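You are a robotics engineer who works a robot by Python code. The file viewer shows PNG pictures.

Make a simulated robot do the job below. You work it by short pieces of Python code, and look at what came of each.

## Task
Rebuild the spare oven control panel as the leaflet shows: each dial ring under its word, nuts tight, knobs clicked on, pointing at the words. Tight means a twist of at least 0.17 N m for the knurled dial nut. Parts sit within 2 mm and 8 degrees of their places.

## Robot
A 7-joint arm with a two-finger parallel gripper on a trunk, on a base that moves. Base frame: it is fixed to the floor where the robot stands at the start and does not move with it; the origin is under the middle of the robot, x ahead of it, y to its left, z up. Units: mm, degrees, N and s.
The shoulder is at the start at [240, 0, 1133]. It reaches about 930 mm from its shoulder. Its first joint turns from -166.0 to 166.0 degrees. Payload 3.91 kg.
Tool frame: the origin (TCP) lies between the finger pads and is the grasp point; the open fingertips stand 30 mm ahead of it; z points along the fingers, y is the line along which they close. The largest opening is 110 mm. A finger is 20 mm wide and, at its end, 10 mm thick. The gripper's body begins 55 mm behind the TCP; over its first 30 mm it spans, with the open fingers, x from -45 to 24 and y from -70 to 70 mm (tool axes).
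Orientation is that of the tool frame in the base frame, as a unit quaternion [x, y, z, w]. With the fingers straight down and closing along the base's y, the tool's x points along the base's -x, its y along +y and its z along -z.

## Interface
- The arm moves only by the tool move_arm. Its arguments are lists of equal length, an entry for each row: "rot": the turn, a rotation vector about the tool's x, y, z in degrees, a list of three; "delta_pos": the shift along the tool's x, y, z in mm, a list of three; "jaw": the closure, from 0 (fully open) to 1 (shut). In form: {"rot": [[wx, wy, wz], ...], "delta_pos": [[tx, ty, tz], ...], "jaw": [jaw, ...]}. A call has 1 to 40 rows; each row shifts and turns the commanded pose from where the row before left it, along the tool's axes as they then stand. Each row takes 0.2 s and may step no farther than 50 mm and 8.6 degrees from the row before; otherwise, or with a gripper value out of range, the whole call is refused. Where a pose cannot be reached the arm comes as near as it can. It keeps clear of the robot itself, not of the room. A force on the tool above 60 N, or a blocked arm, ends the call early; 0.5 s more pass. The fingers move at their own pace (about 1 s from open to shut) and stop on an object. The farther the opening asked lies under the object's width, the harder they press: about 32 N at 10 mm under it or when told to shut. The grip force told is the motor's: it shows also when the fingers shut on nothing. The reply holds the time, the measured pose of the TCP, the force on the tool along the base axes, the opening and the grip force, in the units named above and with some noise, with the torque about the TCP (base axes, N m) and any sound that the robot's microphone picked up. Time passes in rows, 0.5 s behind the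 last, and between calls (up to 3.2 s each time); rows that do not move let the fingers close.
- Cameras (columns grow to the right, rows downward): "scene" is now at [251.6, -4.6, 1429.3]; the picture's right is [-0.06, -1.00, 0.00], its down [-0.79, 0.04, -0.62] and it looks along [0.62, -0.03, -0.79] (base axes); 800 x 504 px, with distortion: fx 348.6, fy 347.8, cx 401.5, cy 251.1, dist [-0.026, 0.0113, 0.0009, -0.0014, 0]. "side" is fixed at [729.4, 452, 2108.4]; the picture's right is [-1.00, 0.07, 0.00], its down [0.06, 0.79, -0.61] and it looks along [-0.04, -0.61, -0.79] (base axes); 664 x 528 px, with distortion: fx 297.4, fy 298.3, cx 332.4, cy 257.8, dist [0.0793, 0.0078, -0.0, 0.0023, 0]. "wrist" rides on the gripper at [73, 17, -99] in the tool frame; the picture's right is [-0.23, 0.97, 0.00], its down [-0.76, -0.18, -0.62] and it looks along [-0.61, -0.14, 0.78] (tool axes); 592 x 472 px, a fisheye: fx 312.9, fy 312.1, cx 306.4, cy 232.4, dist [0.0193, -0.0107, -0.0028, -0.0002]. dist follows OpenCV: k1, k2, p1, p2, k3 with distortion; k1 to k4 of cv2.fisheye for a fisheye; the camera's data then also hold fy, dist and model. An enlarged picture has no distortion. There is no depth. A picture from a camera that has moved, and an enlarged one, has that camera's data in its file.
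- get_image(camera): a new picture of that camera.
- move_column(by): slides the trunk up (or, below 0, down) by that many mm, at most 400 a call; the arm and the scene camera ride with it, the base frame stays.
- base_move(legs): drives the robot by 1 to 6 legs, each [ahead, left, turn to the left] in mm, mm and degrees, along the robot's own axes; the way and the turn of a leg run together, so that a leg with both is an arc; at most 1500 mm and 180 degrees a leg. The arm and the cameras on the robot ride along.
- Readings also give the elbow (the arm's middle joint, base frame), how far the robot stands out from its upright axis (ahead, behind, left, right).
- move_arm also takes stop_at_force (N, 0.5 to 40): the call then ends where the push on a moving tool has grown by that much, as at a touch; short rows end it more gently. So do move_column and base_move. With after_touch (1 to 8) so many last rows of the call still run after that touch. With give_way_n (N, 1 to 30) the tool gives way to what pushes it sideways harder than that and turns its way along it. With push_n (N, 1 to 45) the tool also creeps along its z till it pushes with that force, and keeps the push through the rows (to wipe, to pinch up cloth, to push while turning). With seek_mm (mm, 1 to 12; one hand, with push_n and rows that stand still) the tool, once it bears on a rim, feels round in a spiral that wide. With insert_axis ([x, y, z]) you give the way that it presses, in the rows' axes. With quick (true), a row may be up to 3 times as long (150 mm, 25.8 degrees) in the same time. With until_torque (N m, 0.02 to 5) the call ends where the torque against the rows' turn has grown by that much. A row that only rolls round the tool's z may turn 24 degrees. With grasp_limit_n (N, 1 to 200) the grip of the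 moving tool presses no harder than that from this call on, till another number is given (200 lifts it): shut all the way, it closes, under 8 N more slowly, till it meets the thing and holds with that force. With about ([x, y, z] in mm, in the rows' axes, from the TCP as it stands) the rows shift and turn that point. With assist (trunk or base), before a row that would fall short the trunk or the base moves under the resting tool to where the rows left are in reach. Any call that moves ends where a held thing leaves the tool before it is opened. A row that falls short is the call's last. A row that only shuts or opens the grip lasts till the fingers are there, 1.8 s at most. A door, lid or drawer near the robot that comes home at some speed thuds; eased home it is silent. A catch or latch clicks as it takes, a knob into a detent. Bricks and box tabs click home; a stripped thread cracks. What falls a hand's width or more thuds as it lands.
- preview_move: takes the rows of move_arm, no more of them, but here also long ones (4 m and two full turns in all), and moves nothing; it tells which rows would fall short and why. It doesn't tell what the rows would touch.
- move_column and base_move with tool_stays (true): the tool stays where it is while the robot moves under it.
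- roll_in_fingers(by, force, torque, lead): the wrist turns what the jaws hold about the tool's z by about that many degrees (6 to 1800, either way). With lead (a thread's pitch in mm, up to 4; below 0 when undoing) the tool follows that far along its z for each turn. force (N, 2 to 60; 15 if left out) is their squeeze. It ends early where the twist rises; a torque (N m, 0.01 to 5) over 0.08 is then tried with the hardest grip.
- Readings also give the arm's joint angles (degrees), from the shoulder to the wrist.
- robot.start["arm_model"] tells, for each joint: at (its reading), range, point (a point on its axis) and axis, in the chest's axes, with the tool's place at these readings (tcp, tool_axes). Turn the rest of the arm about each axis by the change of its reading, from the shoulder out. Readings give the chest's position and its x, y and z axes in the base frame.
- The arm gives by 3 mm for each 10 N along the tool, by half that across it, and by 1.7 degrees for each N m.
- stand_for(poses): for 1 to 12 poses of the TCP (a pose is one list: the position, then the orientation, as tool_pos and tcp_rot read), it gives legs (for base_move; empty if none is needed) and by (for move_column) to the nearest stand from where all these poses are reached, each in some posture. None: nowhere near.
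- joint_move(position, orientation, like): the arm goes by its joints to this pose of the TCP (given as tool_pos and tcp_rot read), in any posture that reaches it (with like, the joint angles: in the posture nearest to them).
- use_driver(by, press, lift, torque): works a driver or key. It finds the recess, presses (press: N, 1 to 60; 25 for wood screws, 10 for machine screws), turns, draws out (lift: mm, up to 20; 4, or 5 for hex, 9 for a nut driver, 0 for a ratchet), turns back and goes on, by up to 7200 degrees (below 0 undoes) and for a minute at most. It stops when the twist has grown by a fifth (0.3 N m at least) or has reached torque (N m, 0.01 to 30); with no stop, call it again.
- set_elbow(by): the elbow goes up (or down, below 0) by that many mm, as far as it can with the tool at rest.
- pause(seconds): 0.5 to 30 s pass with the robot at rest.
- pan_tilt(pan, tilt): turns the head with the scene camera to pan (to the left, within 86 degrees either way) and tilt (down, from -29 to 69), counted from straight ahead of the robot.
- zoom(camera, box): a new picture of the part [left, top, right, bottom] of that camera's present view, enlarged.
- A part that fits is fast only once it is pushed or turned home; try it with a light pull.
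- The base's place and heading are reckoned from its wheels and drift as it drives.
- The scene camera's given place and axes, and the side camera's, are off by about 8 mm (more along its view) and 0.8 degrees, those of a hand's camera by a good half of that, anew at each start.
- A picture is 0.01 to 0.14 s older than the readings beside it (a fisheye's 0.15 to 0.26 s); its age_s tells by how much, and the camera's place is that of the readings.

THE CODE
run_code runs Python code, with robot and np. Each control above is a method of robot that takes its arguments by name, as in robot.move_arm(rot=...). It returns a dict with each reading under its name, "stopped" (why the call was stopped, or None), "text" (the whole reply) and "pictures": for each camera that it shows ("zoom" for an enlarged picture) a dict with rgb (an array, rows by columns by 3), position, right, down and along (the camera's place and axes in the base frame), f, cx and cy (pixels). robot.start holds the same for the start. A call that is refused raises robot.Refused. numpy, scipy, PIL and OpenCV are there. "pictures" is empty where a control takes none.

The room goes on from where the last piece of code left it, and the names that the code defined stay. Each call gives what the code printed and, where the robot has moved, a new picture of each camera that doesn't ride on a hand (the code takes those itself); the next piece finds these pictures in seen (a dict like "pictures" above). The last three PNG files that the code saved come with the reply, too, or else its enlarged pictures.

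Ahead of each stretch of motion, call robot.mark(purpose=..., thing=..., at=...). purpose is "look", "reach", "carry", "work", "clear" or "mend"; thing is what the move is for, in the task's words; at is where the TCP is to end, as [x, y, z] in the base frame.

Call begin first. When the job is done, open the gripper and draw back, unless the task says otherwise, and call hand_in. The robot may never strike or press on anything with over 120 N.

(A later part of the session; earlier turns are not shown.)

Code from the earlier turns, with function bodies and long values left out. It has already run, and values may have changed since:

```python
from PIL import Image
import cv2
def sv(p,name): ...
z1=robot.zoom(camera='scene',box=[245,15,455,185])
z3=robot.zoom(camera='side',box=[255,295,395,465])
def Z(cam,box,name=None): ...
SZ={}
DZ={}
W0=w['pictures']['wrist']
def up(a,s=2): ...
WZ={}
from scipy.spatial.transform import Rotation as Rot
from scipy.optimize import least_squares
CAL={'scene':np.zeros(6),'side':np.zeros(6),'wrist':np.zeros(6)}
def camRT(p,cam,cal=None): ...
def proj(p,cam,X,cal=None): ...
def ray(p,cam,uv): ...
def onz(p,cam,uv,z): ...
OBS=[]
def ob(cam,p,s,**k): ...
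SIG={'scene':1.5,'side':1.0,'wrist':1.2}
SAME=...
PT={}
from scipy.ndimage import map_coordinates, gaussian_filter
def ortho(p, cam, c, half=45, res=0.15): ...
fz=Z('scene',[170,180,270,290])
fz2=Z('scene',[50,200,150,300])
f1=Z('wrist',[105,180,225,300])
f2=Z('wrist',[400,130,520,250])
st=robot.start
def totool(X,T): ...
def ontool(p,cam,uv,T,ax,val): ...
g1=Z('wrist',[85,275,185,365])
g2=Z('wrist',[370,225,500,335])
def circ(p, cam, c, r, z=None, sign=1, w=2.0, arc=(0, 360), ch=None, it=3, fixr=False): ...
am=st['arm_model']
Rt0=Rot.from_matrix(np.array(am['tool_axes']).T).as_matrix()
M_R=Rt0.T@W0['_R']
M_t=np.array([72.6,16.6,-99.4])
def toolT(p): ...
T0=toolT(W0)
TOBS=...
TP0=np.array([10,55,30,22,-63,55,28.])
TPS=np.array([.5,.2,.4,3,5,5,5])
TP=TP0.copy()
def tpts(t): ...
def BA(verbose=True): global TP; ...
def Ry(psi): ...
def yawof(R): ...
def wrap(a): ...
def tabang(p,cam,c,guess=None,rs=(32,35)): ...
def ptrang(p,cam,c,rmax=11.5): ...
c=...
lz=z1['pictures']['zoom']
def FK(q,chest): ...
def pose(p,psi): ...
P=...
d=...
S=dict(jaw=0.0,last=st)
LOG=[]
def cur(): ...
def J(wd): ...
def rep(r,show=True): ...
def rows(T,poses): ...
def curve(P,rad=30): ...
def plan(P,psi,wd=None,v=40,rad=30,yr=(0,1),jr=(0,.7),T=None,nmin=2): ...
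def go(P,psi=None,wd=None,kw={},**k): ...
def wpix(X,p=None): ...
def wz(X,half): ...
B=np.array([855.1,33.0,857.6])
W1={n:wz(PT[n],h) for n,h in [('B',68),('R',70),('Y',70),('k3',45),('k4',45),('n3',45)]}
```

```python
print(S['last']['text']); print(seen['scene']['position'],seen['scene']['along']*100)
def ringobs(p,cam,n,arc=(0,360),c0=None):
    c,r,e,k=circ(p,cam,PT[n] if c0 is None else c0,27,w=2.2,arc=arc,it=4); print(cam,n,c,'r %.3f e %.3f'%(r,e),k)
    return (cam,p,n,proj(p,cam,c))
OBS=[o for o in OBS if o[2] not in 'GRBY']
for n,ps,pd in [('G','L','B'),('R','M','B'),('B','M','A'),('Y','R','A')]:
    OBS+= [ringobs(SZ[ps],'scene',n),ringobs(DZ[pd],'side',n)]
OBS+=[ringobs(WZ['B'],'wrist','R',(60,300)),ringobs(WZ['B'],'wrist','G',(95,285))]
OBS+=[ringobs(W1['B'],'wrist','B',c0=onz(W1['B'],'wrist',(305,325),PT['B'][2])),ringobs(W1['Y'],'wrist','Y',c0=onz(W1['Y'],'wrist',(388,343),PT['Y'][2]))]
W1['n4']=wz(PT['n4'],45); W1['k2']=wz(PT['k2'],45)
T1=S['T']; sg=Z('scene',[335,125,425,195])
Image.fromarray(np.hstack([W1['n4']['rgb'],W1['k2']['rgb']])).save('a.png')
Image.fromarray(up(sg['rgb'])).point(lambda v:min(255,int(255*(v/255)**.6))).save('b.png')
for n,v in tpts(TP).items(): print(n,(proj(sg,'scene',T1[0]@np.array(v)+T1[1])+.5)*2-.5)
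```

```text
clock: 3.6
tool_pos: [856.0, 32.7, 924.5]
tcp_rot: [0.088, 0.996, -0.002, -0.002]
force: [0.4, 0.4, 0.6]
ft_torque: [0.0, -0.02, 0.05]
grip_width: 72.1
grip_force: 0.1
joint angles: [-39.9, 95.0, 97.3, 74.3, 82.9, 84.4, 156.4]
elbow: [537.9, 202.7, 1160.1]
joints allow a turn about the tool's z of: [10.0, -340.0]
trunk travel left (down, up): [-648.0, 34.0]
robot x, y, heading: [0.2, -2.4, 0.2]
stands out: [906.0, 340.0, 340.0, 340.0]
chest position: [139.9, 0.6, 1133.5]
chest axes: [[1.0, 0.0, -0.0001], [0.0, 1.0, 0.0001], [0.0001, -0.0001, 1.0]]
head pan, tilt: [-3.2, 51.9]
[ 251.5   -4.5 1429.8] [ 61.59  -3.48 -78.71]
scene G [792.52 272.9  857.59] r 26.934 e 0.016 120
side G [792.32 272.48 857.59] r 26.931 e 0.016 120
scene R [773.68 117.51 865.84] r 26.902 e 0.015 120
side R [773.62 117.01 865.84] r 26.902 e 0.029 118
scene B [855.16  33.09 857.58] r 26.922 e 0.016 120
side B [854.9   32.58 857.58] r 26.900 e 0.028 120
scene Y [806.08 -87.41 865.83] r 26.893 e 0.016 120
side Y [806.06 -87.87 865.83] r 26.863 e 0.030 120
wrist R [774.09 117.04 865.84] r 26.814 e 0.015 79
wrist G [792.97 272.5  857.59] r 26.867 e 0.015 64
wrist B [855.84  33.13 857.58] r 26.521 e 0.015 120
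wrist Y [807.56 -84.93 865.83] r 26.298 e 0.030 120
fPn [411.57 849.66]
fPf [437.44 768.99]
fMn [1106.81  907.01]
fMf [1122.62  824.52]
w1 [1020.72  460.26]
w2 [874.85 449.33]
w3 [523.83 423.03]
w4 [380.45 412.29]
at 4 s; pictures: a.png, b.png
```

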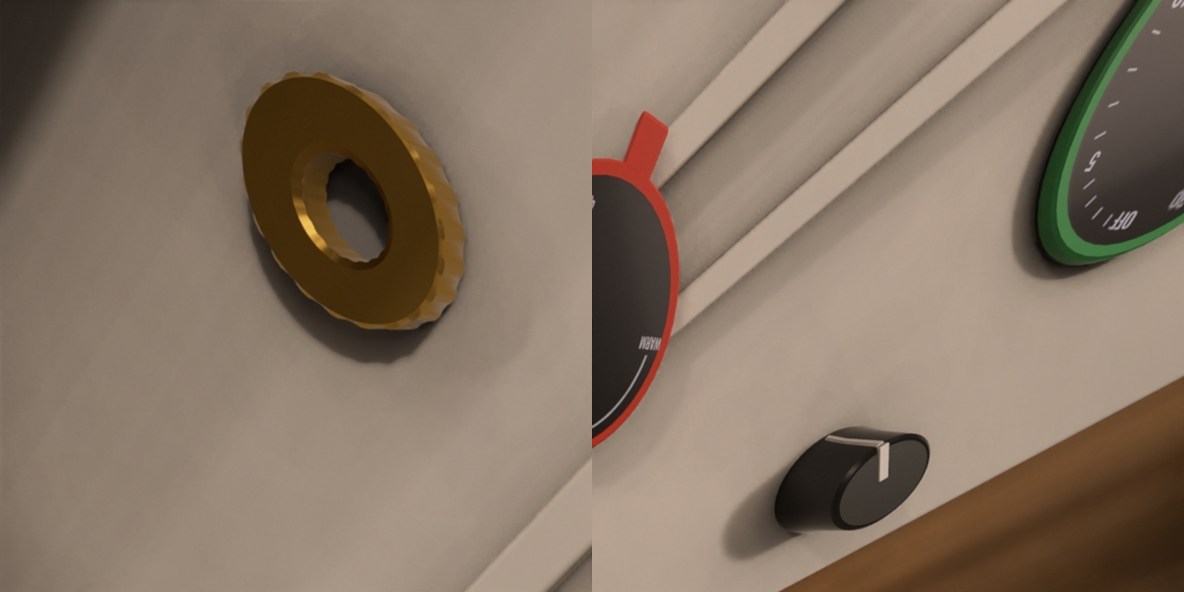

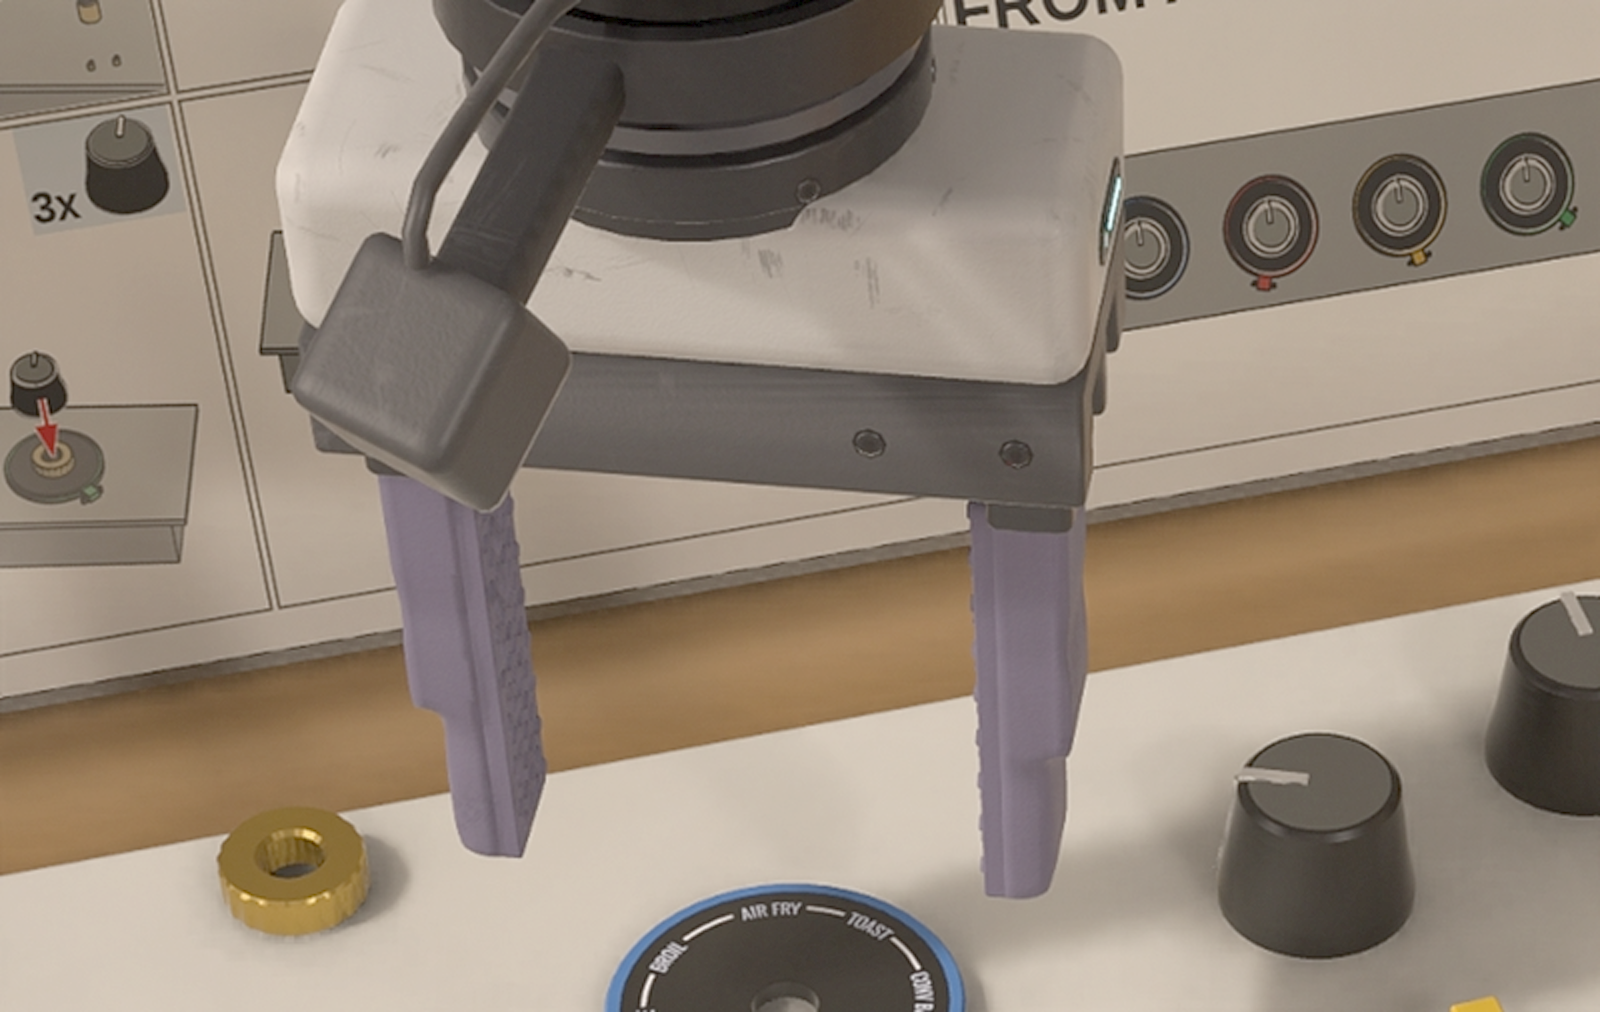

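```python
sy=Z('scene',[365,163,465,227]); print('Y now',circ(sy,'scene',PT['Y'],27)[0],'before',circ(SZ['R'],'scene',PT['Y'],27)[0])
def edges(p,cam,c,r,sign=1,w=0.8,arc=(0,360),ch=None,step=3.):
    im=p['rgb'].astype(float); g=gaussian_filter(im.max(2) if ch is None else im@np.array(ch,float),0.8)
    A=np.radians(np.arange(arc[0],arc[1],step)); rr=r+np.linspace(-w,w,81)
    X=c+np.stack([np.cos(A)[:,None]*rr,np.sin(A)[:,None]*rr,0*A[:,None]*rr],-1); uv=proj(p,cam,X)
    ok=((uv[...,0]>1)&(uv[...,0]<g.shape[1]-2)&(uv[...,1]>1)&(uv[...,1]<g.shape[0]-2)).all(1)
    d=sign*np.gradient(map_coordinates(g,[uv[...,1],uv[...,0]],order=3,mode='nearest'),axis=1); j=d.argmax(1); s=d.max(1)
    ok&=(s>0.3*np.median(s[ok]))&(abs(rr[j]-r)<0.3)
    return uv[np.arange(len(A)),j][ok]
COBS=[]
def cob(p,cam,n,arc=(0,360),c0=None):
    c,r,e,k=circ(p,cam,PT[n] if c0 is None else c0,27,w=2.2,arc=arc,it=4)
    COBS.append((cam,p,n,edges(p,cam,c,r,arc=arc,step=10.)))
OBS=[o for o in OBS if o[2] not in 'GRBY']
for n,ps,pd in [('G','L','B'),('R','M','B'),('B','M','A'),('Y','R','A')]:
    cob(SZ[ps],'scene',n); cob(DZ[pd],'side',n)
cob(WZ['B'],'wrist','R',(60,300)); cob(WZ['B'],'wrist','G',(95,285))
cob(W1['B'],'wrist','B',c0=onz(W1['B'],'wrist',(305,325),PT['B'][2])); cob(W1['Y'],'wrist','Y',c0=onz(W1['Y'],'wrist',(388,343),PT['Y'][2]))
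ob('wrist',W1['n3'],1,n3=(260,329)); ob('wrist',W1['n4'],1,n4=(341,208)); ob('wrist',W1['k2'],1,k2=(289,483))
TOBS+=[('scene',sg,T1,'w1',(np.array([1015,453])+.5)/2-.5),('scene',sg,T1,'w2',(np.array([869,443])+.5)/2-.5)]
def key(c,p): return (c,)+tuple(np.round(p['position'],1))+tuple(np.round(p['right'],4))
def tkey(T): return tuple(np.round(T[1]+T[0]@M_t,1))
RR=27.0; NU={}
def BA(verbose=False,sp=0.5,sr=0.1):
    global TP,RR
    names=sorted({o[2] for o in OBS+COBS}); ix={n:i for i,n in enumerate(names)}
    X0=[PT[n] for n in names]; cams=['scene','side','wrist']
    ks=sorted({key(o[0],o[1]) for o in OBS+COBS if o[0]=='wrist'}); ki={k:i for i,k in enumerate(ks)}; kt={k[1:4]:i for i,k in enumerate(ks)}
    K=26+6*len(ks)
    x0=np.r_[np.concatenate([CAL[c] for c in cams]),TP,RR,np.concatenate([NU.get(k,np.zeros(6)) for k in ks]),np.ravel(X0)]
    pri=np.r_[[6,6,10,.6,.6,.6]*2,[3.5,3.5,5,.4,.4,.4]]
    def F(x):
        cal={c:x[6*i:6*i+6] for i,c in enumerate(cams)}; X=x[K:].reshape(-1,3); tp=tpts(x[18:25]); nu=x[26:K].reshape(-1,6)
        NR=Rot.from_rotvec(np.radians(nu[:,3:])).as_matrix(); cache={}
        def RT(c,p):
            if '_k' not in p: p['_k']=key(c,p)
            k=p['_k']
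            if k not in cache:
                R,t=camRT(p,c,cal)
                if k in ki:
                    i=ki[k]; o=toolT(p)[1]; R=NR[i]@R; t=o+nu[i,:3]+NR[i]@(t-o)
                cache[k]=R,t
            return cache[k]
        def pr(c,p,Y):
            R,t=RT(c,p); q=(Y-t)@R; return p['f']*q[:2]/q[2]+[p['cx'],p['cy']]
        r=[(pr(c,p,X[ix[n]])-uv)/SIG[c] for c,p,n,uv in OBS]
        for c,p,T,n,uv in TOBS:
            i=kt[tkey(T)]; r.append((pr(c,p,NR[i]@T[0]@np.array(tp[n])+T[1]+nu[i,:3])-uv)/2.)
        for c,p,n,uv in COBS:
            R,t=RT(c,p); d=np.c_[(uv-[p['cx'],p['cy']])/p['f'],np.ones(len(uv))]@R.T; C=X[ix[n]]; s=(C[2]-t[2])/d[:,2]
            r.append((np.linalg.norm((t+d*s[:,None]-C)[:,:2],axis=1)-x[25])/(1.2*s/p['f']))
        r+=[x[:18]/pri,(x[18:25]-TP0)/TPS,(nu/np.r_[[sp]*3,[sr]*3]).ravel()]
        for g in SAME:
            z=X[[ix[n] for n in g if n in ix],2]; r.append((z-z.mean())/0.1)
        return np.concatenate(r)
    s=least_squares(F,x0,loss='soft_l1',f_scale=2,x_scale='jac')
    C=np.linalg.inv(s.jac.T@s.jac); sd=np.sqrt(np.diag(C)); TP=s.x[18:25]; RR=s.x[25]; print('TP',TP,'RR',RR,sd[25])
    for i,c in enumerate(cams): CAL[c]=s.x[6*i:6*i+6]; print(c,CAL[c],sd[6*i:6*i+6])
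    for k,i in ki.items(): NU[k]=s.x[26+6*i:32+6*i]; print('nu',np.array(k[1:4]),NU[k])
    for n in names:
        PT[n]=s.x[K+3*ix[n]:K+3+3*ix[n]]
        if verbose is True or (verbose and n in verbose): print(n,PT[n],sd[K+3*ix[n]:K+3+3*ix[n]])
    r=s.fun[:2*(len(OBS)+len(TOBS))].reshape(-1,2); print('rms',np.sqrt((r**2).mean()),np.sqrt((s.fun**2).mean()))
    for o,e in zip(OBS+TOBS,r):
        if np.linalg.norm(e)>1.8: print('big',o[0],o[-2],e)
BA(True)
c=circ(W1['B'],'wrist',PT['B'],27); print(c, 'in tool',totool(c[0],T1), tabang(W1['B'],'wrist',c[0],142))
```

```text
Y now [806.09 -87.36 865.83] before [806.08 -87.41 865.83]
Traceback (most recent call last):
  File "code13", line 67, in <module>
    BA(True)
    ~~^^^^^^
  File "code13", line 57, in BA
    s=least_squares(F,x0,loss='soft_l1',f_scale=2,x_scale='jac')
  File "code13", line 49, in F
    i=kt[tkey(T)]; r.append((pr(c,p,NR[i]@T[0]@np.array(tp[n])+T[1]+nu[i,:3])-uv)/2.)
      ~~^^^^^^^^^
KeyError: (np.float64(786.5), np.float64(62.9), np.float64(1022.8))
at 4 s; pictures: 053_zoom.png
```

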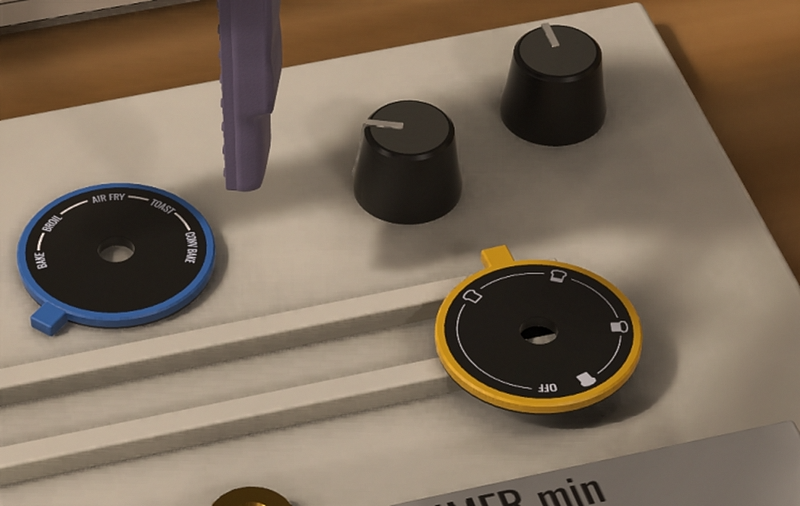

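```python
print(S['W']['position'],S['W']['right']*100,S['W']['age_s'])
for n,p in W1.items(): print(n,p['position'],p['right']*100,p['age_s'])
T=cur(); print(T[1],yawof(T[0]),S['W']['position'])
z3b=Z('side',[255,295,395,465])
Image.fromarray(np.hstack([z3['pictures']['zoom']['rgb'],z3b['rgb']])).save('a.png')
```

```text
[ 786.5   62.9 1022.8] [39.58 91.84 -0.15] 0.223
B [ 786.3   63.1 1022.8] [39.55 91.85 -0.13] 0.223
R [ 786.3   63.1 1022.8] [39.55 91.85 -0.13] 0.223
Y [ 786.3   63.1 1022.8] [39.55 91.85 -0.13] 0.223
k3 [ 786.3   63.1 1022.8] [39.55 91.85 -0.13] 0.223
k4 [ 786.3   63.1 1022.8] [39.55 91.85 -0.13] 0.223
n3 [ 786.3   63.1 1022.8] [39.55 91.85 -0.13] 0.223
n4 [ 786.3   63.1 1022.8] [39.55 91.85 -0.13] 0.223
k2 [ 786.3   63.1 1022.8] [39.55 91.85 -0.13] 0.223
[854.63  33.95 923.26] -10.150807651315741 [ 786.3   63.1 1022.8]
at 4 s; pictures: a.png
```

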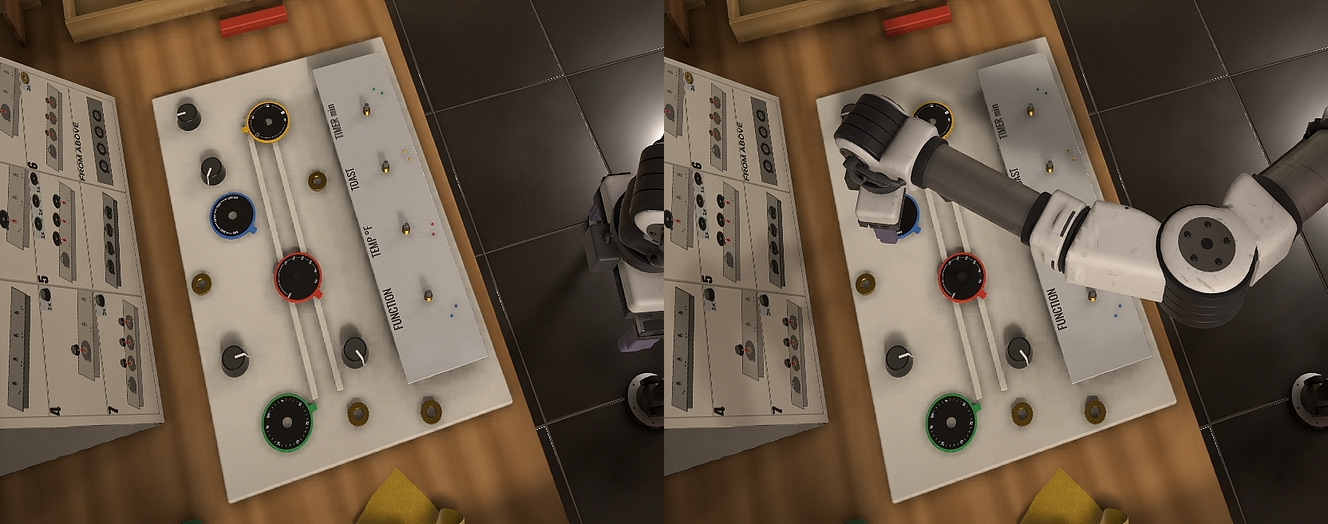

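```python
def cur():
    robot.get_image(camera='wrist')
    p=robot.get_image(camera='wrist')['pictures']['wrist']; S['W']=p; S['T']=toolT(p); return S['T']
T1=cur()
TOBS=[(c,p,T1 if p is sg else T,n,uv) for c,p,T,n,uv in TOBS]
BA(True,0.2,0.03)
c=circ(W1['B'],'wrist',PT['B'],27); print(c, 'in tool',totool(c[0],T1), tabang(W1['B'],'wrist',c[0],142))
print('k3 now',onz(sy,'scene',(408,127),PT['k3'][2]))
# mat height from the nut's and knob's lower rims
def draw(p,cam,items,s=2,g=.6):
    im=up((255*(p['rgb']/255.)**g).astype(np.uint8),s); A=np.radians(np.arange(0,360,6))
    for c,r,col in items:
        for u,v in (proj(p,cam,np.array(c)+r*np.c_[np.cos(A),np.sin(A),0*A])+.5)*s-.5:
            cv2.circle(im,(int(round(u*8)),int(round(v*8))),10,col,-1,cv2.LINE_AA,3)
    return im
sb=Z('scene',[335,175,395,213])
Image.fromarray(draw(sb,'scene',[(PT['B']-[0,0,4],29.5,(255,0,0)),(PT['B']-[0,0,6],29.5,(0,255,0)),(PT['n3']-[0,0,8],12,(255,0,0)),(PT['n3'],12,(0,255,0))])).save('a.png')
```

```text
TP [  9.67  55.23  30.    22.69 -63.26  45.62  25.01] RR 27.019690474349634 0.033153622151583434
scene [-8.93  5.66  5.47 -0.6  -0.61 -0.17] [0.78 0.6  0.73 0.04 0.06 0.05]
side [-5.38  0.44  3.06 -0.33  0.29 -0.12] [4.19 3.6  1.56 0.16 0.17 0.11]
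wrist [ 5.01  2.27 -1.16  0.07 -0.43 -0.08] [0.13 0.32 0.6  0.05 0.05 0.05]
nu [ 387.4  228.9 1258.3] [-0.01  0.1  -0.13  0.02  0.    0.01]
nu [ 786.3   63.1 1022.8] [ 0.01 -0.11  0.13 -0.03  0.01  0.01]
B [856.9   32.4  854.65] [0.36 0.26 0.69]
G [793.75 273.49 854.68] [0.46 0.31 0.7 ]
R [775.24 117.25 862.79] [0.38 0.25 0.68]
Y [808.04 -88.8  862.67] [0.36 0.32 0.67]
b1 [594.48 182.51 892.13] [0.43 0.32 0.72]
b2 [587.82 172.01 892.14] [0.42 0.32 0.72]
cFL [653.89 250.24 889.67] [0.53 0.38 0.82]
cFR [ 743.43 -148.21  889.67] [0.65 0.53 0.82]
cNL [557.5  228.28 889.67] [0.51 0.43 0.82]
g1 [ 650.62 -105.54  892.12] [0.55 0.49 0.72]
g2 [ 661.15 -112.14  892.12] [0.56 0.49 0.72]
k1 [711.06 206.36 873.39] [0.55 0.37 0.76]
k2 [853.32 205.08 873.37] [0.52 0.5  0.76]
k3 [882.9  -26.62 873.37] [0.67 0.5  0.77]
k4 [ 917.32 -105.14  873.37] [0.71 0.56 0.77]
n1 [627.69 275.15 858.03] [0.56 0.46 0.73]
n2 [711.58 270.76 858.02] [0.56 0.41 0.73]
n3 [894.69 114.73 858.05] [0.46 0.31 0.73]
n4 [745.28  -3.92 858.05] [0.36 0.32 0.73]
r1 [604.32  86.95 892.13] [0.45 0.36 0.72]
r2 [603.75  74.53 892.13] [0.45 0.36 0.72]
s1 [619.84 159.24 913.68] [0.44 0.3  0.73]
s2 [637.88  79.42 913.68] [0.45 0.34 0.73]
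s3 [656.07  -0.35 913.68] [0.46 0.38 0.73]
s4 [674.2  -80.21 913.68] [0.56 0.47 0.74]
y1 [623.2  -10.73 892.13] [0.51 0.44 0.72]
y2 [629.   -21.74 892.13] [0.52 0.44 0.72]
rms 0.42220337931114266 0.31567056913909647
big scene n4 [0.   1.82]
(array([856.86,  32.56, 854.65]), np.float64(27.017601043421475), np.float64(0.017998433052380136), 120) in tool [-2.57 -0.93 68.61] (np.float64(142.6193801042614), np.float64(12.9625))
k3 now [884.65 -56.64 873.37]
at 4 s; pictures: a.png
```

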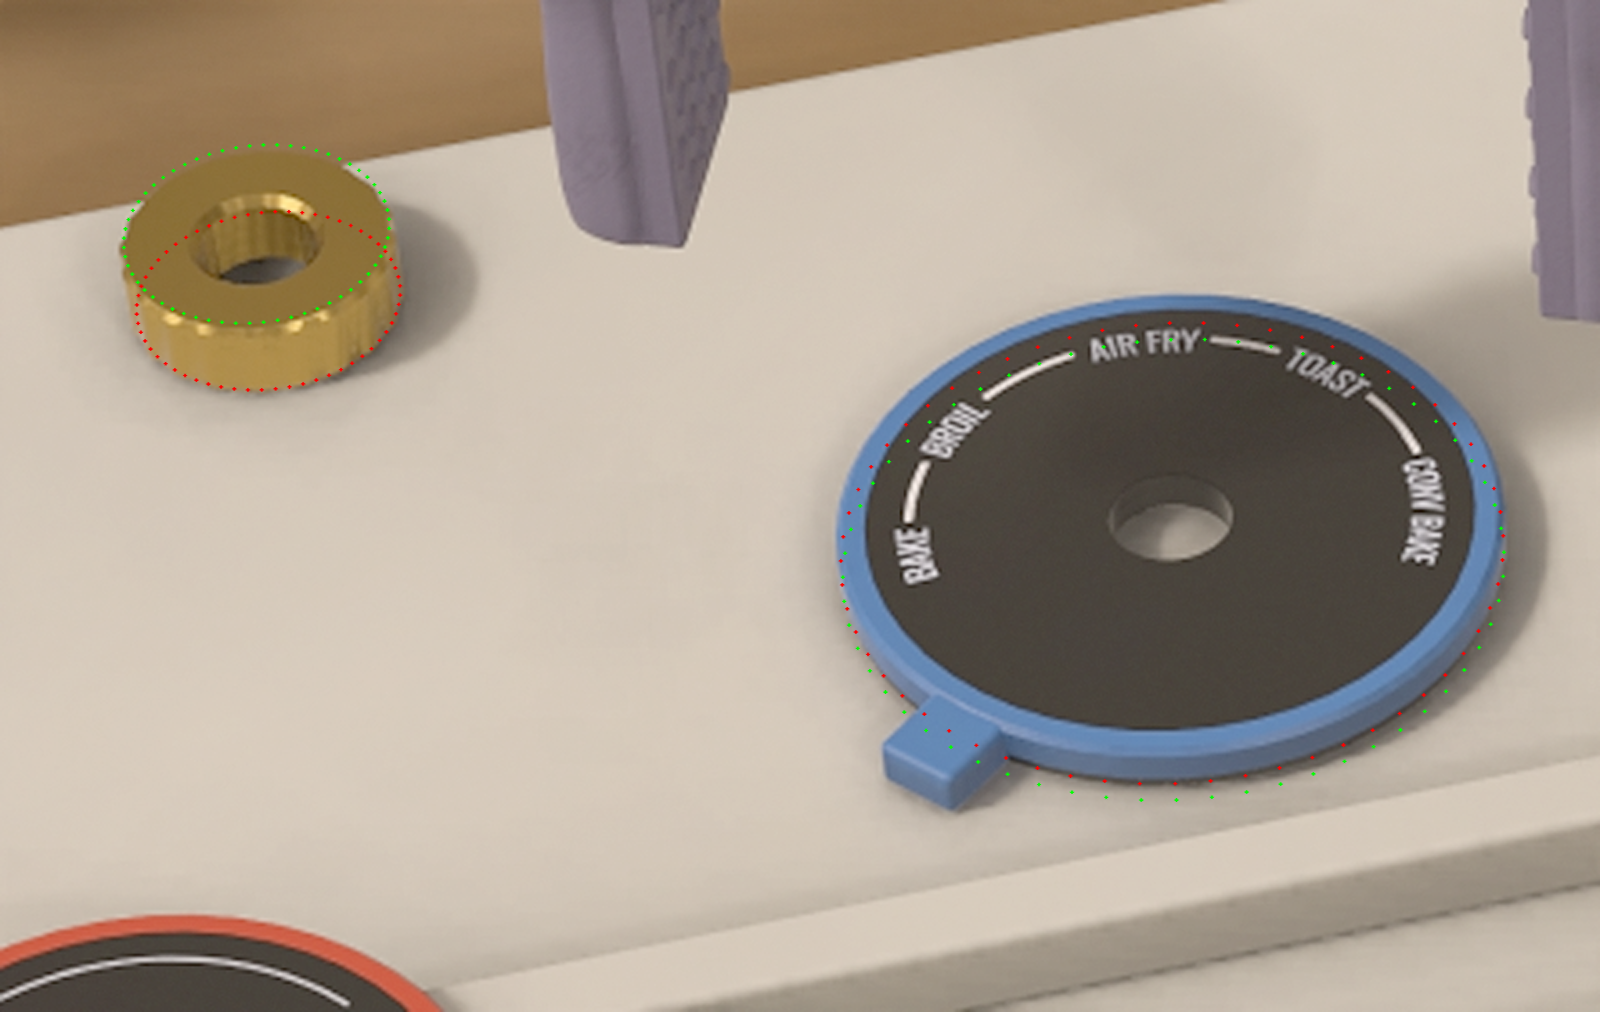

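```python
robot.mark(purpose='reach',thing='blue FUNCTION dial ring',at=[857,32.5,881])
go([[856.85,32.55,900],[856.85,32.55,883.5]],-10,72,v=14,rad=15)
p=wz(PT['B'],85); c=circ(p,'wrist',PT['B'],27); print(c,totool(c[0],S['T'])); sv(p,'a.png'); W2=p
```

```text
aim [856.85  32.55 883.5 ] -10 rows 6
t 5.3 stop None | pos [856.   31.6 884.7] camT [856.93  32.93 883.79] yaw -10.11 tilt [-0.08 -0.16] 
 F [-1.0, -0.2, 0.3] M [-0.01, 0.05, -0.05] w 72.1 0.1 q [-39.1, 92.0, 99.5, 73.3, 85.2, 81.5, 156.6]
 EXTRA ["joints allow a turn about the tool's z of: [10.0, -330.0]"]
(array([856.44,  32.66, 854.65]), np.float64(26.700114294345948), np.float64(0.01674997461166683), 120) [ 0.41 -0.27 29.14]
at 5 s; pictures: scene, side, a.png
```

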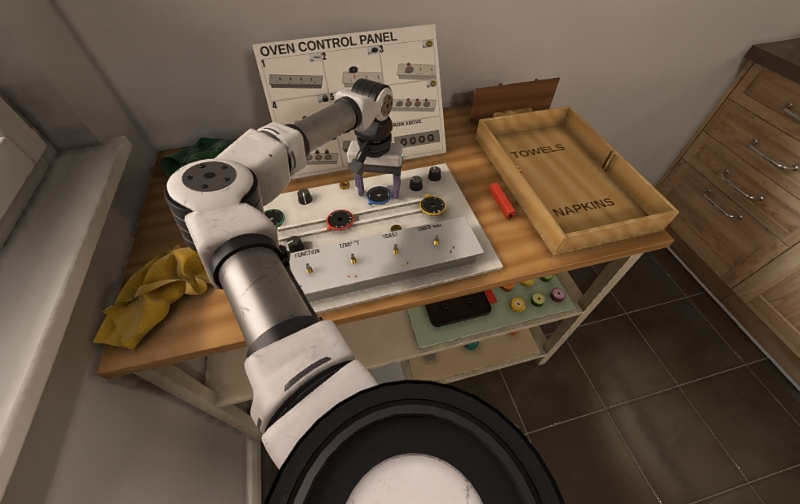

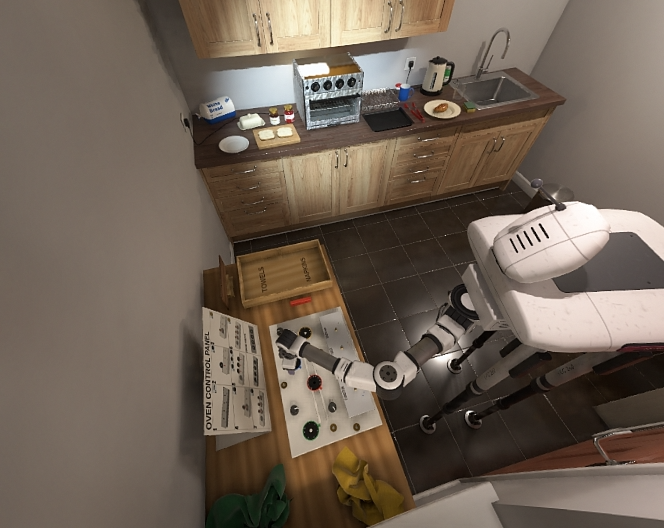

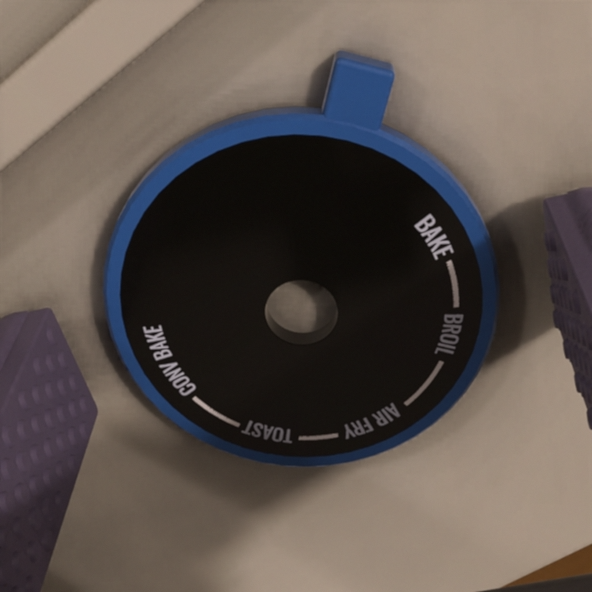

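```python
T2=cur(); print(T2[1],W2['position'],S['W']['position'],W2['f'],W2['age_s'])
p=wz(PT['B'],85); c=circ(p,'wrist',PT['B'],27); print(c,totool(c[0],S['T']),p['f'])
p=wz(PT['B'],75); c=circ(p,'wrist',PT['B'],27); print(c,totool(c[0],S['T']),p['f'])
p=wz(PT['B'],110); c=circ(p,'wrist',PT['B'],27); print(c,totool(c[0],S['T']),p['f'])
sg2=Z('scene',[335,145,425,205])
Image.fromarray(up(sg2['rgb'])).point(lambda v:min(255,int(255*(v/255)**.6))).save('b.png')
for n,v in tpts(TP).items():
    v=np.array(v); 
    if n[0]=='f': v[1]=np.sign(v[1])*36.2
    print(n,(proj(sg2,'scene',T2[0]@v+T2[1])+.5)*2-.5,(proj(sg,'scene',T1[0]@v+T1[1])+.5)*2-.5)
for r,T in [(st,T0)]+LOG:
    print(FK(r['joint angles'],np.array(r['chest position']))[1],T[1],r['tool_pos'])
```

```text
[856.93  32.93 883.79] [788.5  62.3 983.2] [788.5  62.3 983.2] 997.0 0.212
(array([856.44,  32.65, 854.65]), np.float64(26.70075081087739), np.float64(0.017223096609292554), 120) [ 0.41 -0.27 29.14] 997.0
(array([856.41,  32.65, 854.65]), np.float64(26.691645263632275), np.float64(0.018252676331583118), 120) [ 0.43 -0.28 29.14] 1147.2
(array([856.39,  32.64, 854.65]), np.float64(26.66211787541534), np.float64(0.019178660019765204), 120) [ 0.46 -0.29 29.14] 734.9
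fPn [512.39 863.45] [523.38 854.16]
fPf [539.02 769.25] [547.66 772.94]
fMn [1024.25  906.48] [979.48 892.25]
fMf [1043.81  810.95] [997.18 809.84]
w1 [1063.24  440.45] [1014.65  453.89]
w2 [900.02 427.87] [868.5  442.78]
w3 [507.16 397.59] [516.83 416.06]
w4 [346.62 385.21] [373.15 405.14]
[ 459.33  213.15 1158.39] [ 460.01  212.32 1158.9 ] [459.0, 212.4, 1158.1]
[854.72  33.09 924.17] [854.76  33.73 923.22] [856.0, 32.7, 924.5]
[856.89  31.88 884.9 ] [856.93  32.93 883.79] [856.0, 31.6, 884.7]
at 5 s; pictures: b.png
```

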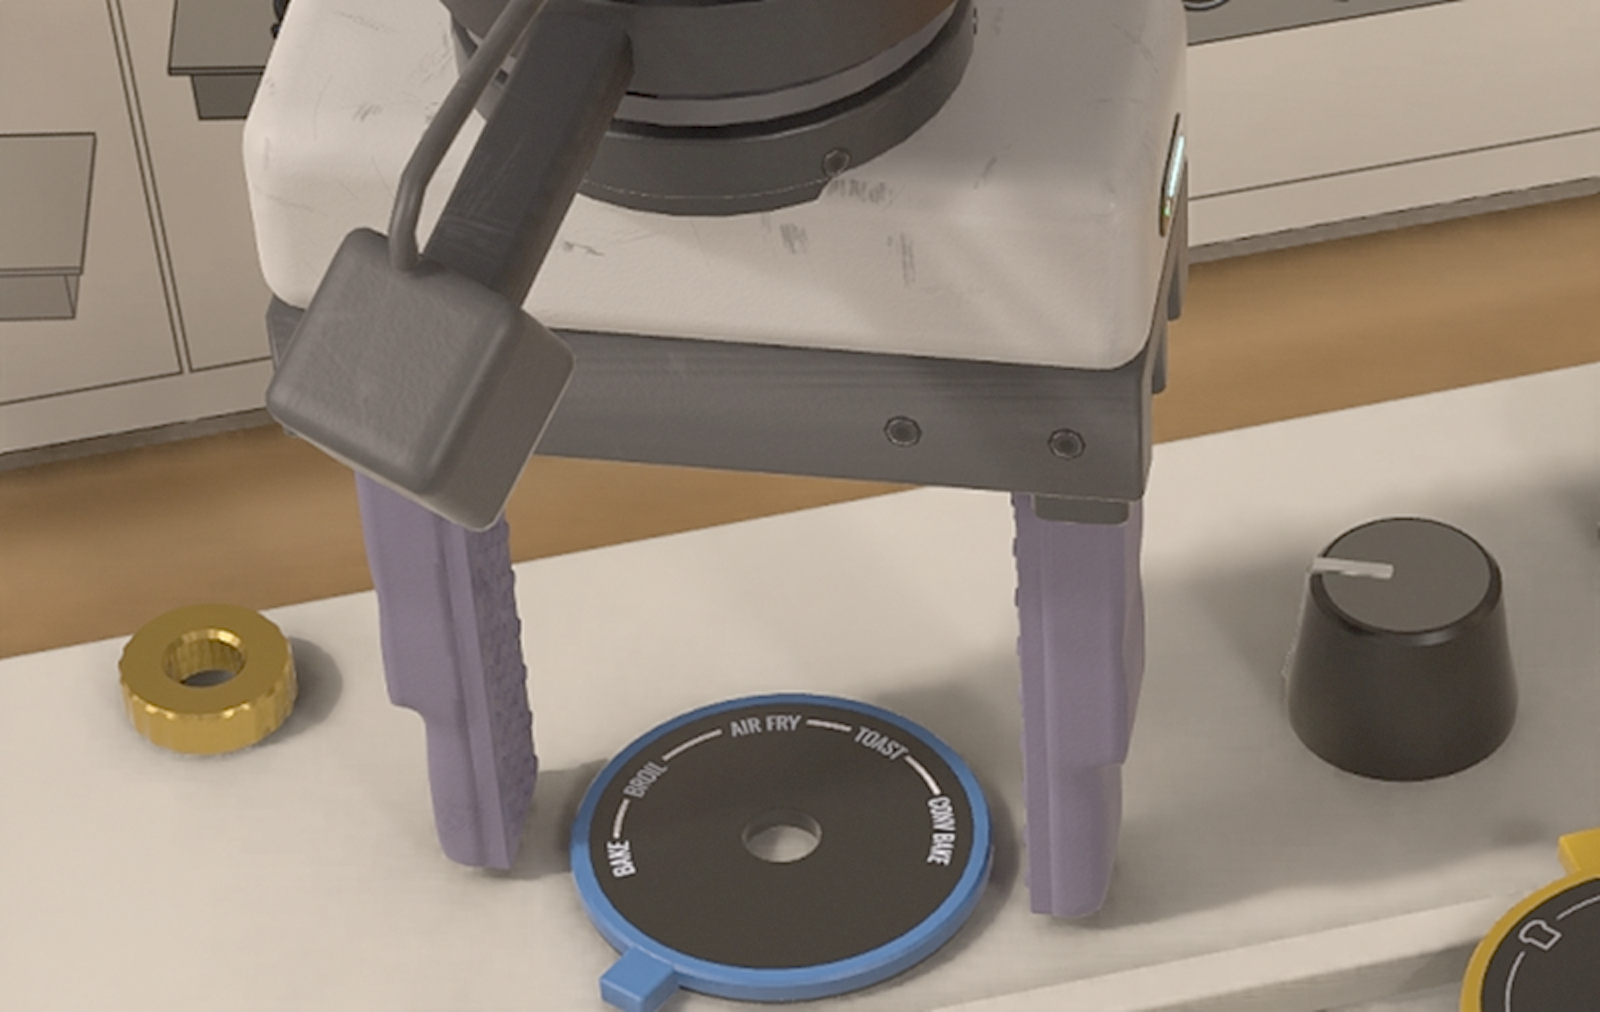

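```python
for h in [60,68,95,140]:
    p=wz(PT['B'],h); c=circ(p,'wrist',PT['B'],27); print(h,c,p['f'],p['cx'],p['cy'])
print(circ(W1['B'],'wrist',PT['B'],27),W1['B']['f'],circ(W1['Y'],'wrist',PT['Y'],27),circ(W1['R'],'wrist',PT['R'],27,arc=(-90,30),fixr=True))
W2Y=wz(PT['Y'],70); print(circ(W2Y,'wrist',PT['Y'],27),PT['Y'],PT['R'])
W2n3=wz(PT['n3'],45)
Image.fromarray(np.hstack([ortho(W1['n3'],'wrist',PT['n3'],20,.07),ortho(W2n3,'wrist',PT['n3'],20,.07),ortho(sg2,'scene',PT['n3'],20,.07)])).save('a.png')
```

```text
60 (array([856.4 ,  32.65, 854.65]), np.float64(26.688232642388293), np.float64(0.017939392385313724), 120) 1459.3 338.2 546.2
68 (array([856.43,  32.66, 854.65]), np.float64(26.70492196431746), np.float64(0.017846673212376984), 120) 1277.8 333.5 518.2
95 (array([856.36,  32.64, 854.65]), np.float64(26.657440647556577), np.float64(0.018058528264042195), 120) 877.0 323.8 458.8
140 (array([856.37,  32.65, 854.65]), np.float64(26.63256003491411), np.float64(0.01795578326697367), 120) 535.4 316.7 414.3
(array([856.86,  32.56, 854.65]), np.float64(27.017601043421475), np.float64(0.017998433052380136), 120) 1224.6 (array([807.96, -88.42, 862.67]), np.float64(26.89005410337649), np.float64(0.05214236414886564), 120) (array([775.26, 117.23, 862.79]), 27, np.float64(0.014297319772474282), 39)
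(array([808.34, -87.12, 862.67]), np.float64(26.642428736334857), np.float64(0.03800240711163383), 120) [808.04 -88.8  862.67] [775.24 117.25 862.79]
at 5 s; pictures: a.png
```

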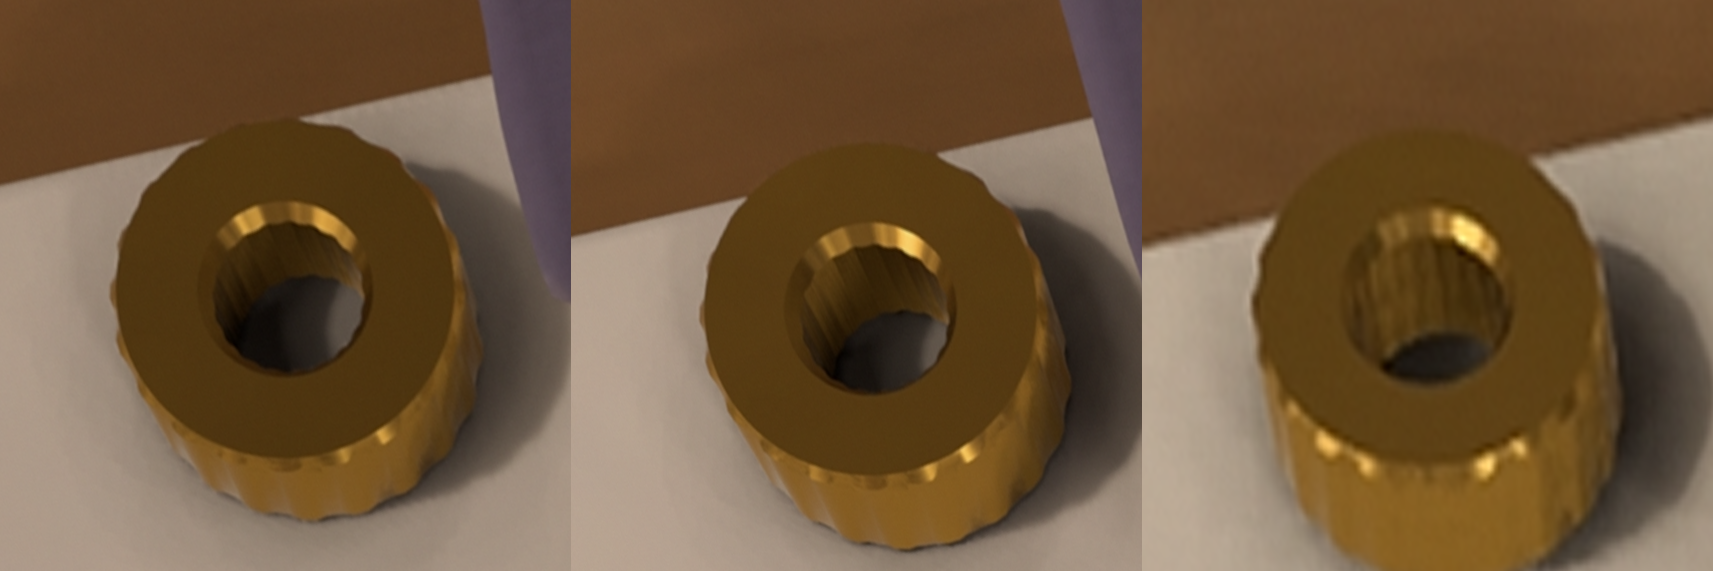

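```python
rep(robot.pause(seconds=0.5))
p=wz(PT['B'],75); c=circ(p,'wrist',PT['B'],27); print(c,totool(c[0],S['T']),p['age_s'])
```

```text
t 5.8 stop None | pos [856.   31.8 884.7] camT [856.94  33.12 883.7 ] yaw -10.10 tilt [-0.08 -0.18] 
 F [0.4, -0.5, -0.7] M [-0.02, 0.01, 0.01] w 72.1 0.1 q [-39.2, 92.0, 99.5, 73.2, 85.1, 81.5, 156.6]
 EXTRA ['mean force: [0.35, -0.15, -0.29]']
(array([857.34,  32.45, 854.65]), np.float64(27.062511150242724), np.float64(0.018333471730896278), 120) [-0.54 -0.49 29.05] 0.223
at 6 s; pictures: scene, side, 079_zoom.png
```

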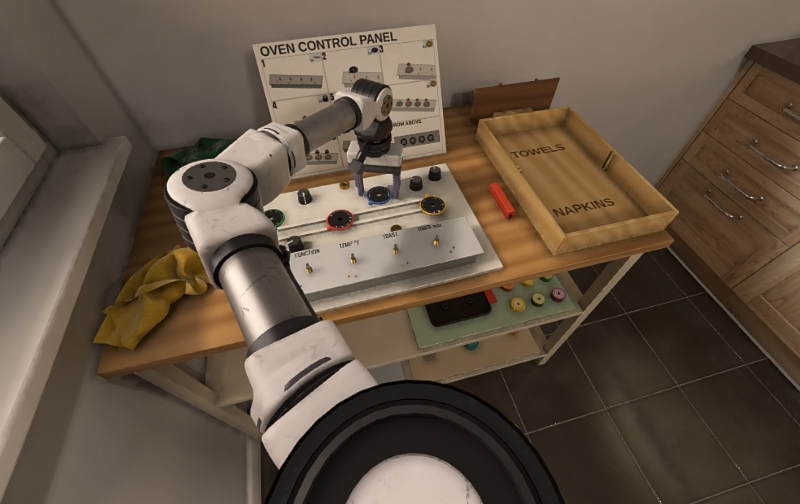

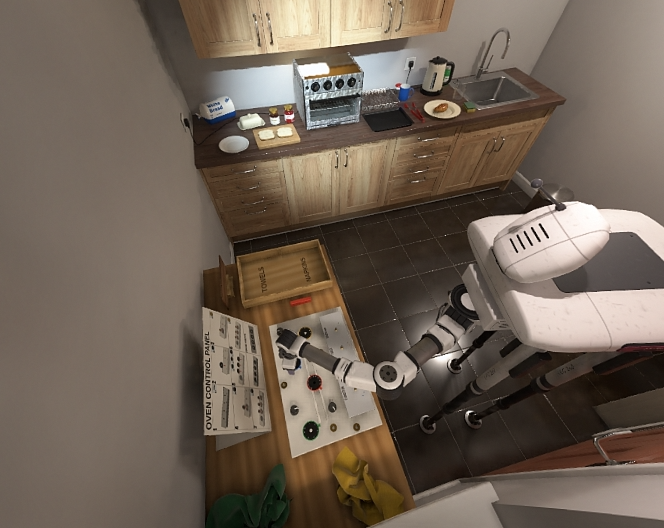

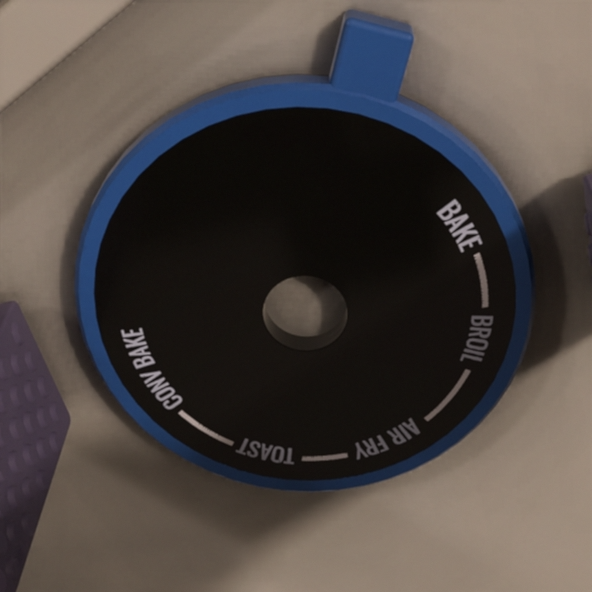

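```python
T2=cur(); W2=wz(PT['B'],75); cob(W2,'wrist','B'); W2Y=wz(PT['Y'],70); cob(W2Y,'wrist','Y')
print(circ(W2Y,'wrist',PT['Y'],27))
TOBS=[o for o in TOBS if o[1] is not sg]+[('scene',sg2,T2,'w1',(np.array([1065,443.5])+.5)/2-.5),('scene',sg2,T2,'w2',(np.array([902,431])+.5)/2-.5)]
k1_=key('wrist',W1['B'])
OBS=[o for o in OBS if key(o[0],o[1])!=k1_]; COBS=[o for o in COBS if key(o[0],o[1])!=k1_]
BA(['B','s1','s4','n1'],0.2,0.03)
c=circ(W2,'wrist',PT['B'],27); print(c,totool(c[0],S['T']))
def go(P,psi=None,wd=None,kw={},still=2,**k):
    psi=S.get('psi',0) if psi is None else psi
    a=plan(P,psi,wd,**k)
    for i in range(still): a['rot'].append([0,0,0]); a['delta_pos'].append([0,0,0]); a['jaw'].append(a['jaw'][-1])
    r=robot.move_arm(**a,**kw); S['jaw']=a['jaw'][-1]; S['psi']=psi
    print('aim',np.array(P[-1]),psi,'rows',len(a['jaw'])); return rep(r)
def steps(D,jaw=None,rz=None,**kw):
    # D: list of base-frame shifts
    R=S['T'][0]; n=len(D); jaw=[S['jaw']]*n if jaw is None else (jaw if isinstance(jaw,list) else [jaw]*n)
    rz=[0]*n if rz is None else rz; dp=[]
    for d,a in zip(D,rz):
        dp.append((R.T@np.array(d,float)).tolist()); R=R@Rot.from_euler('z',-a,degrees=True).as_matrix()
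    r=robot.move_arm(rot=[[0,0,-float(a)] for a in rz],delta_pos=dp,jaw=jaw,**kw); S['jaw']=jaw[-1]; S['psi']+=sum(rz); return rep(r)
d=(c[0]-S['T'][1]); 
steps([[d[0],d[1],-1.5]]+[[0,0,-0.6]]*7,stop_at_force=2.5)
```

```text
(array([808.61, -89.15, 862.67]), np.float64(27.03672340812036), np.float64(0.053800494261121656), 120)
TP [  9.68  55.27  30.    22.75 -63.3   45.71  25.06] RR 27.03171784981407 0.03361868038447771
scene [-8.64  5.73  5.23 -0.56 -0.63 -0.19] [0.77 0.59 0.74 0.04 0.06 0.05]
side [-4.72  1.1   2.28 -0.29  0.25 -0.12] [4.16 3.68 1.55 0.16 0.17 0.11]
wrist [ 5.    2.17 -1.33  0.02 -0.42 -0.04] [0.12 0.32 0.61 0.05 0.04 0.05]
nu [ 387.4  228.9 1258.3] [-0.    0.08 -0.08  0.    0.    0.02]
nu [788.5  62.5 983.1] [-0.   -0.09  0.09 -0.01 -0.   -0.  ]
B [857.21  32.48 855.02] [0.36 0.25 0.67]
n1 [627.95 275.2  858.11] [0.57 0.45 0.8 ]
s1 [620.05 159.25 913.82] [0.44 0.29 0.73]
s4 [674.59 -80.32 913.83] [0.57 0.46 0.74]
rms 0.41586818410180626 0.29411456275709386
(array([857.16,  32.6 , 855.02]), np.float64(27.01677676285474), np.float64(0.016780854435827663), 120) [-0.33 -0.38 28.68]
t 7.6 stop stopped in row 6: the force on the tool changed by as much as was asked; the commanded pose now lies on the row's line, as far along as the tool got | pos [857.3  32.3 881.9] camT [857.7   31.46 882.1 ] yaw -10.12 tilt [-0.03 -0.08] 
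 F [-0.5, 0.0, 0.1] M [0.0, 0.0, 0.03] w 72.1 0.1 q [-39.1, 91.8, 99.7, 73.2, 85.3, 81.3, 156.5]
 EXTRA ["joints allow a turn about the tool's z of: [10.0, -330.0]", "stopped in row 6: the force on the tool changed by as much as was asked; the commanded pose now lies on the row's line, as far along as the tool got"]
at 8 s; pictures: scene, side, 083_zoom.png, 084_zoom.png
```

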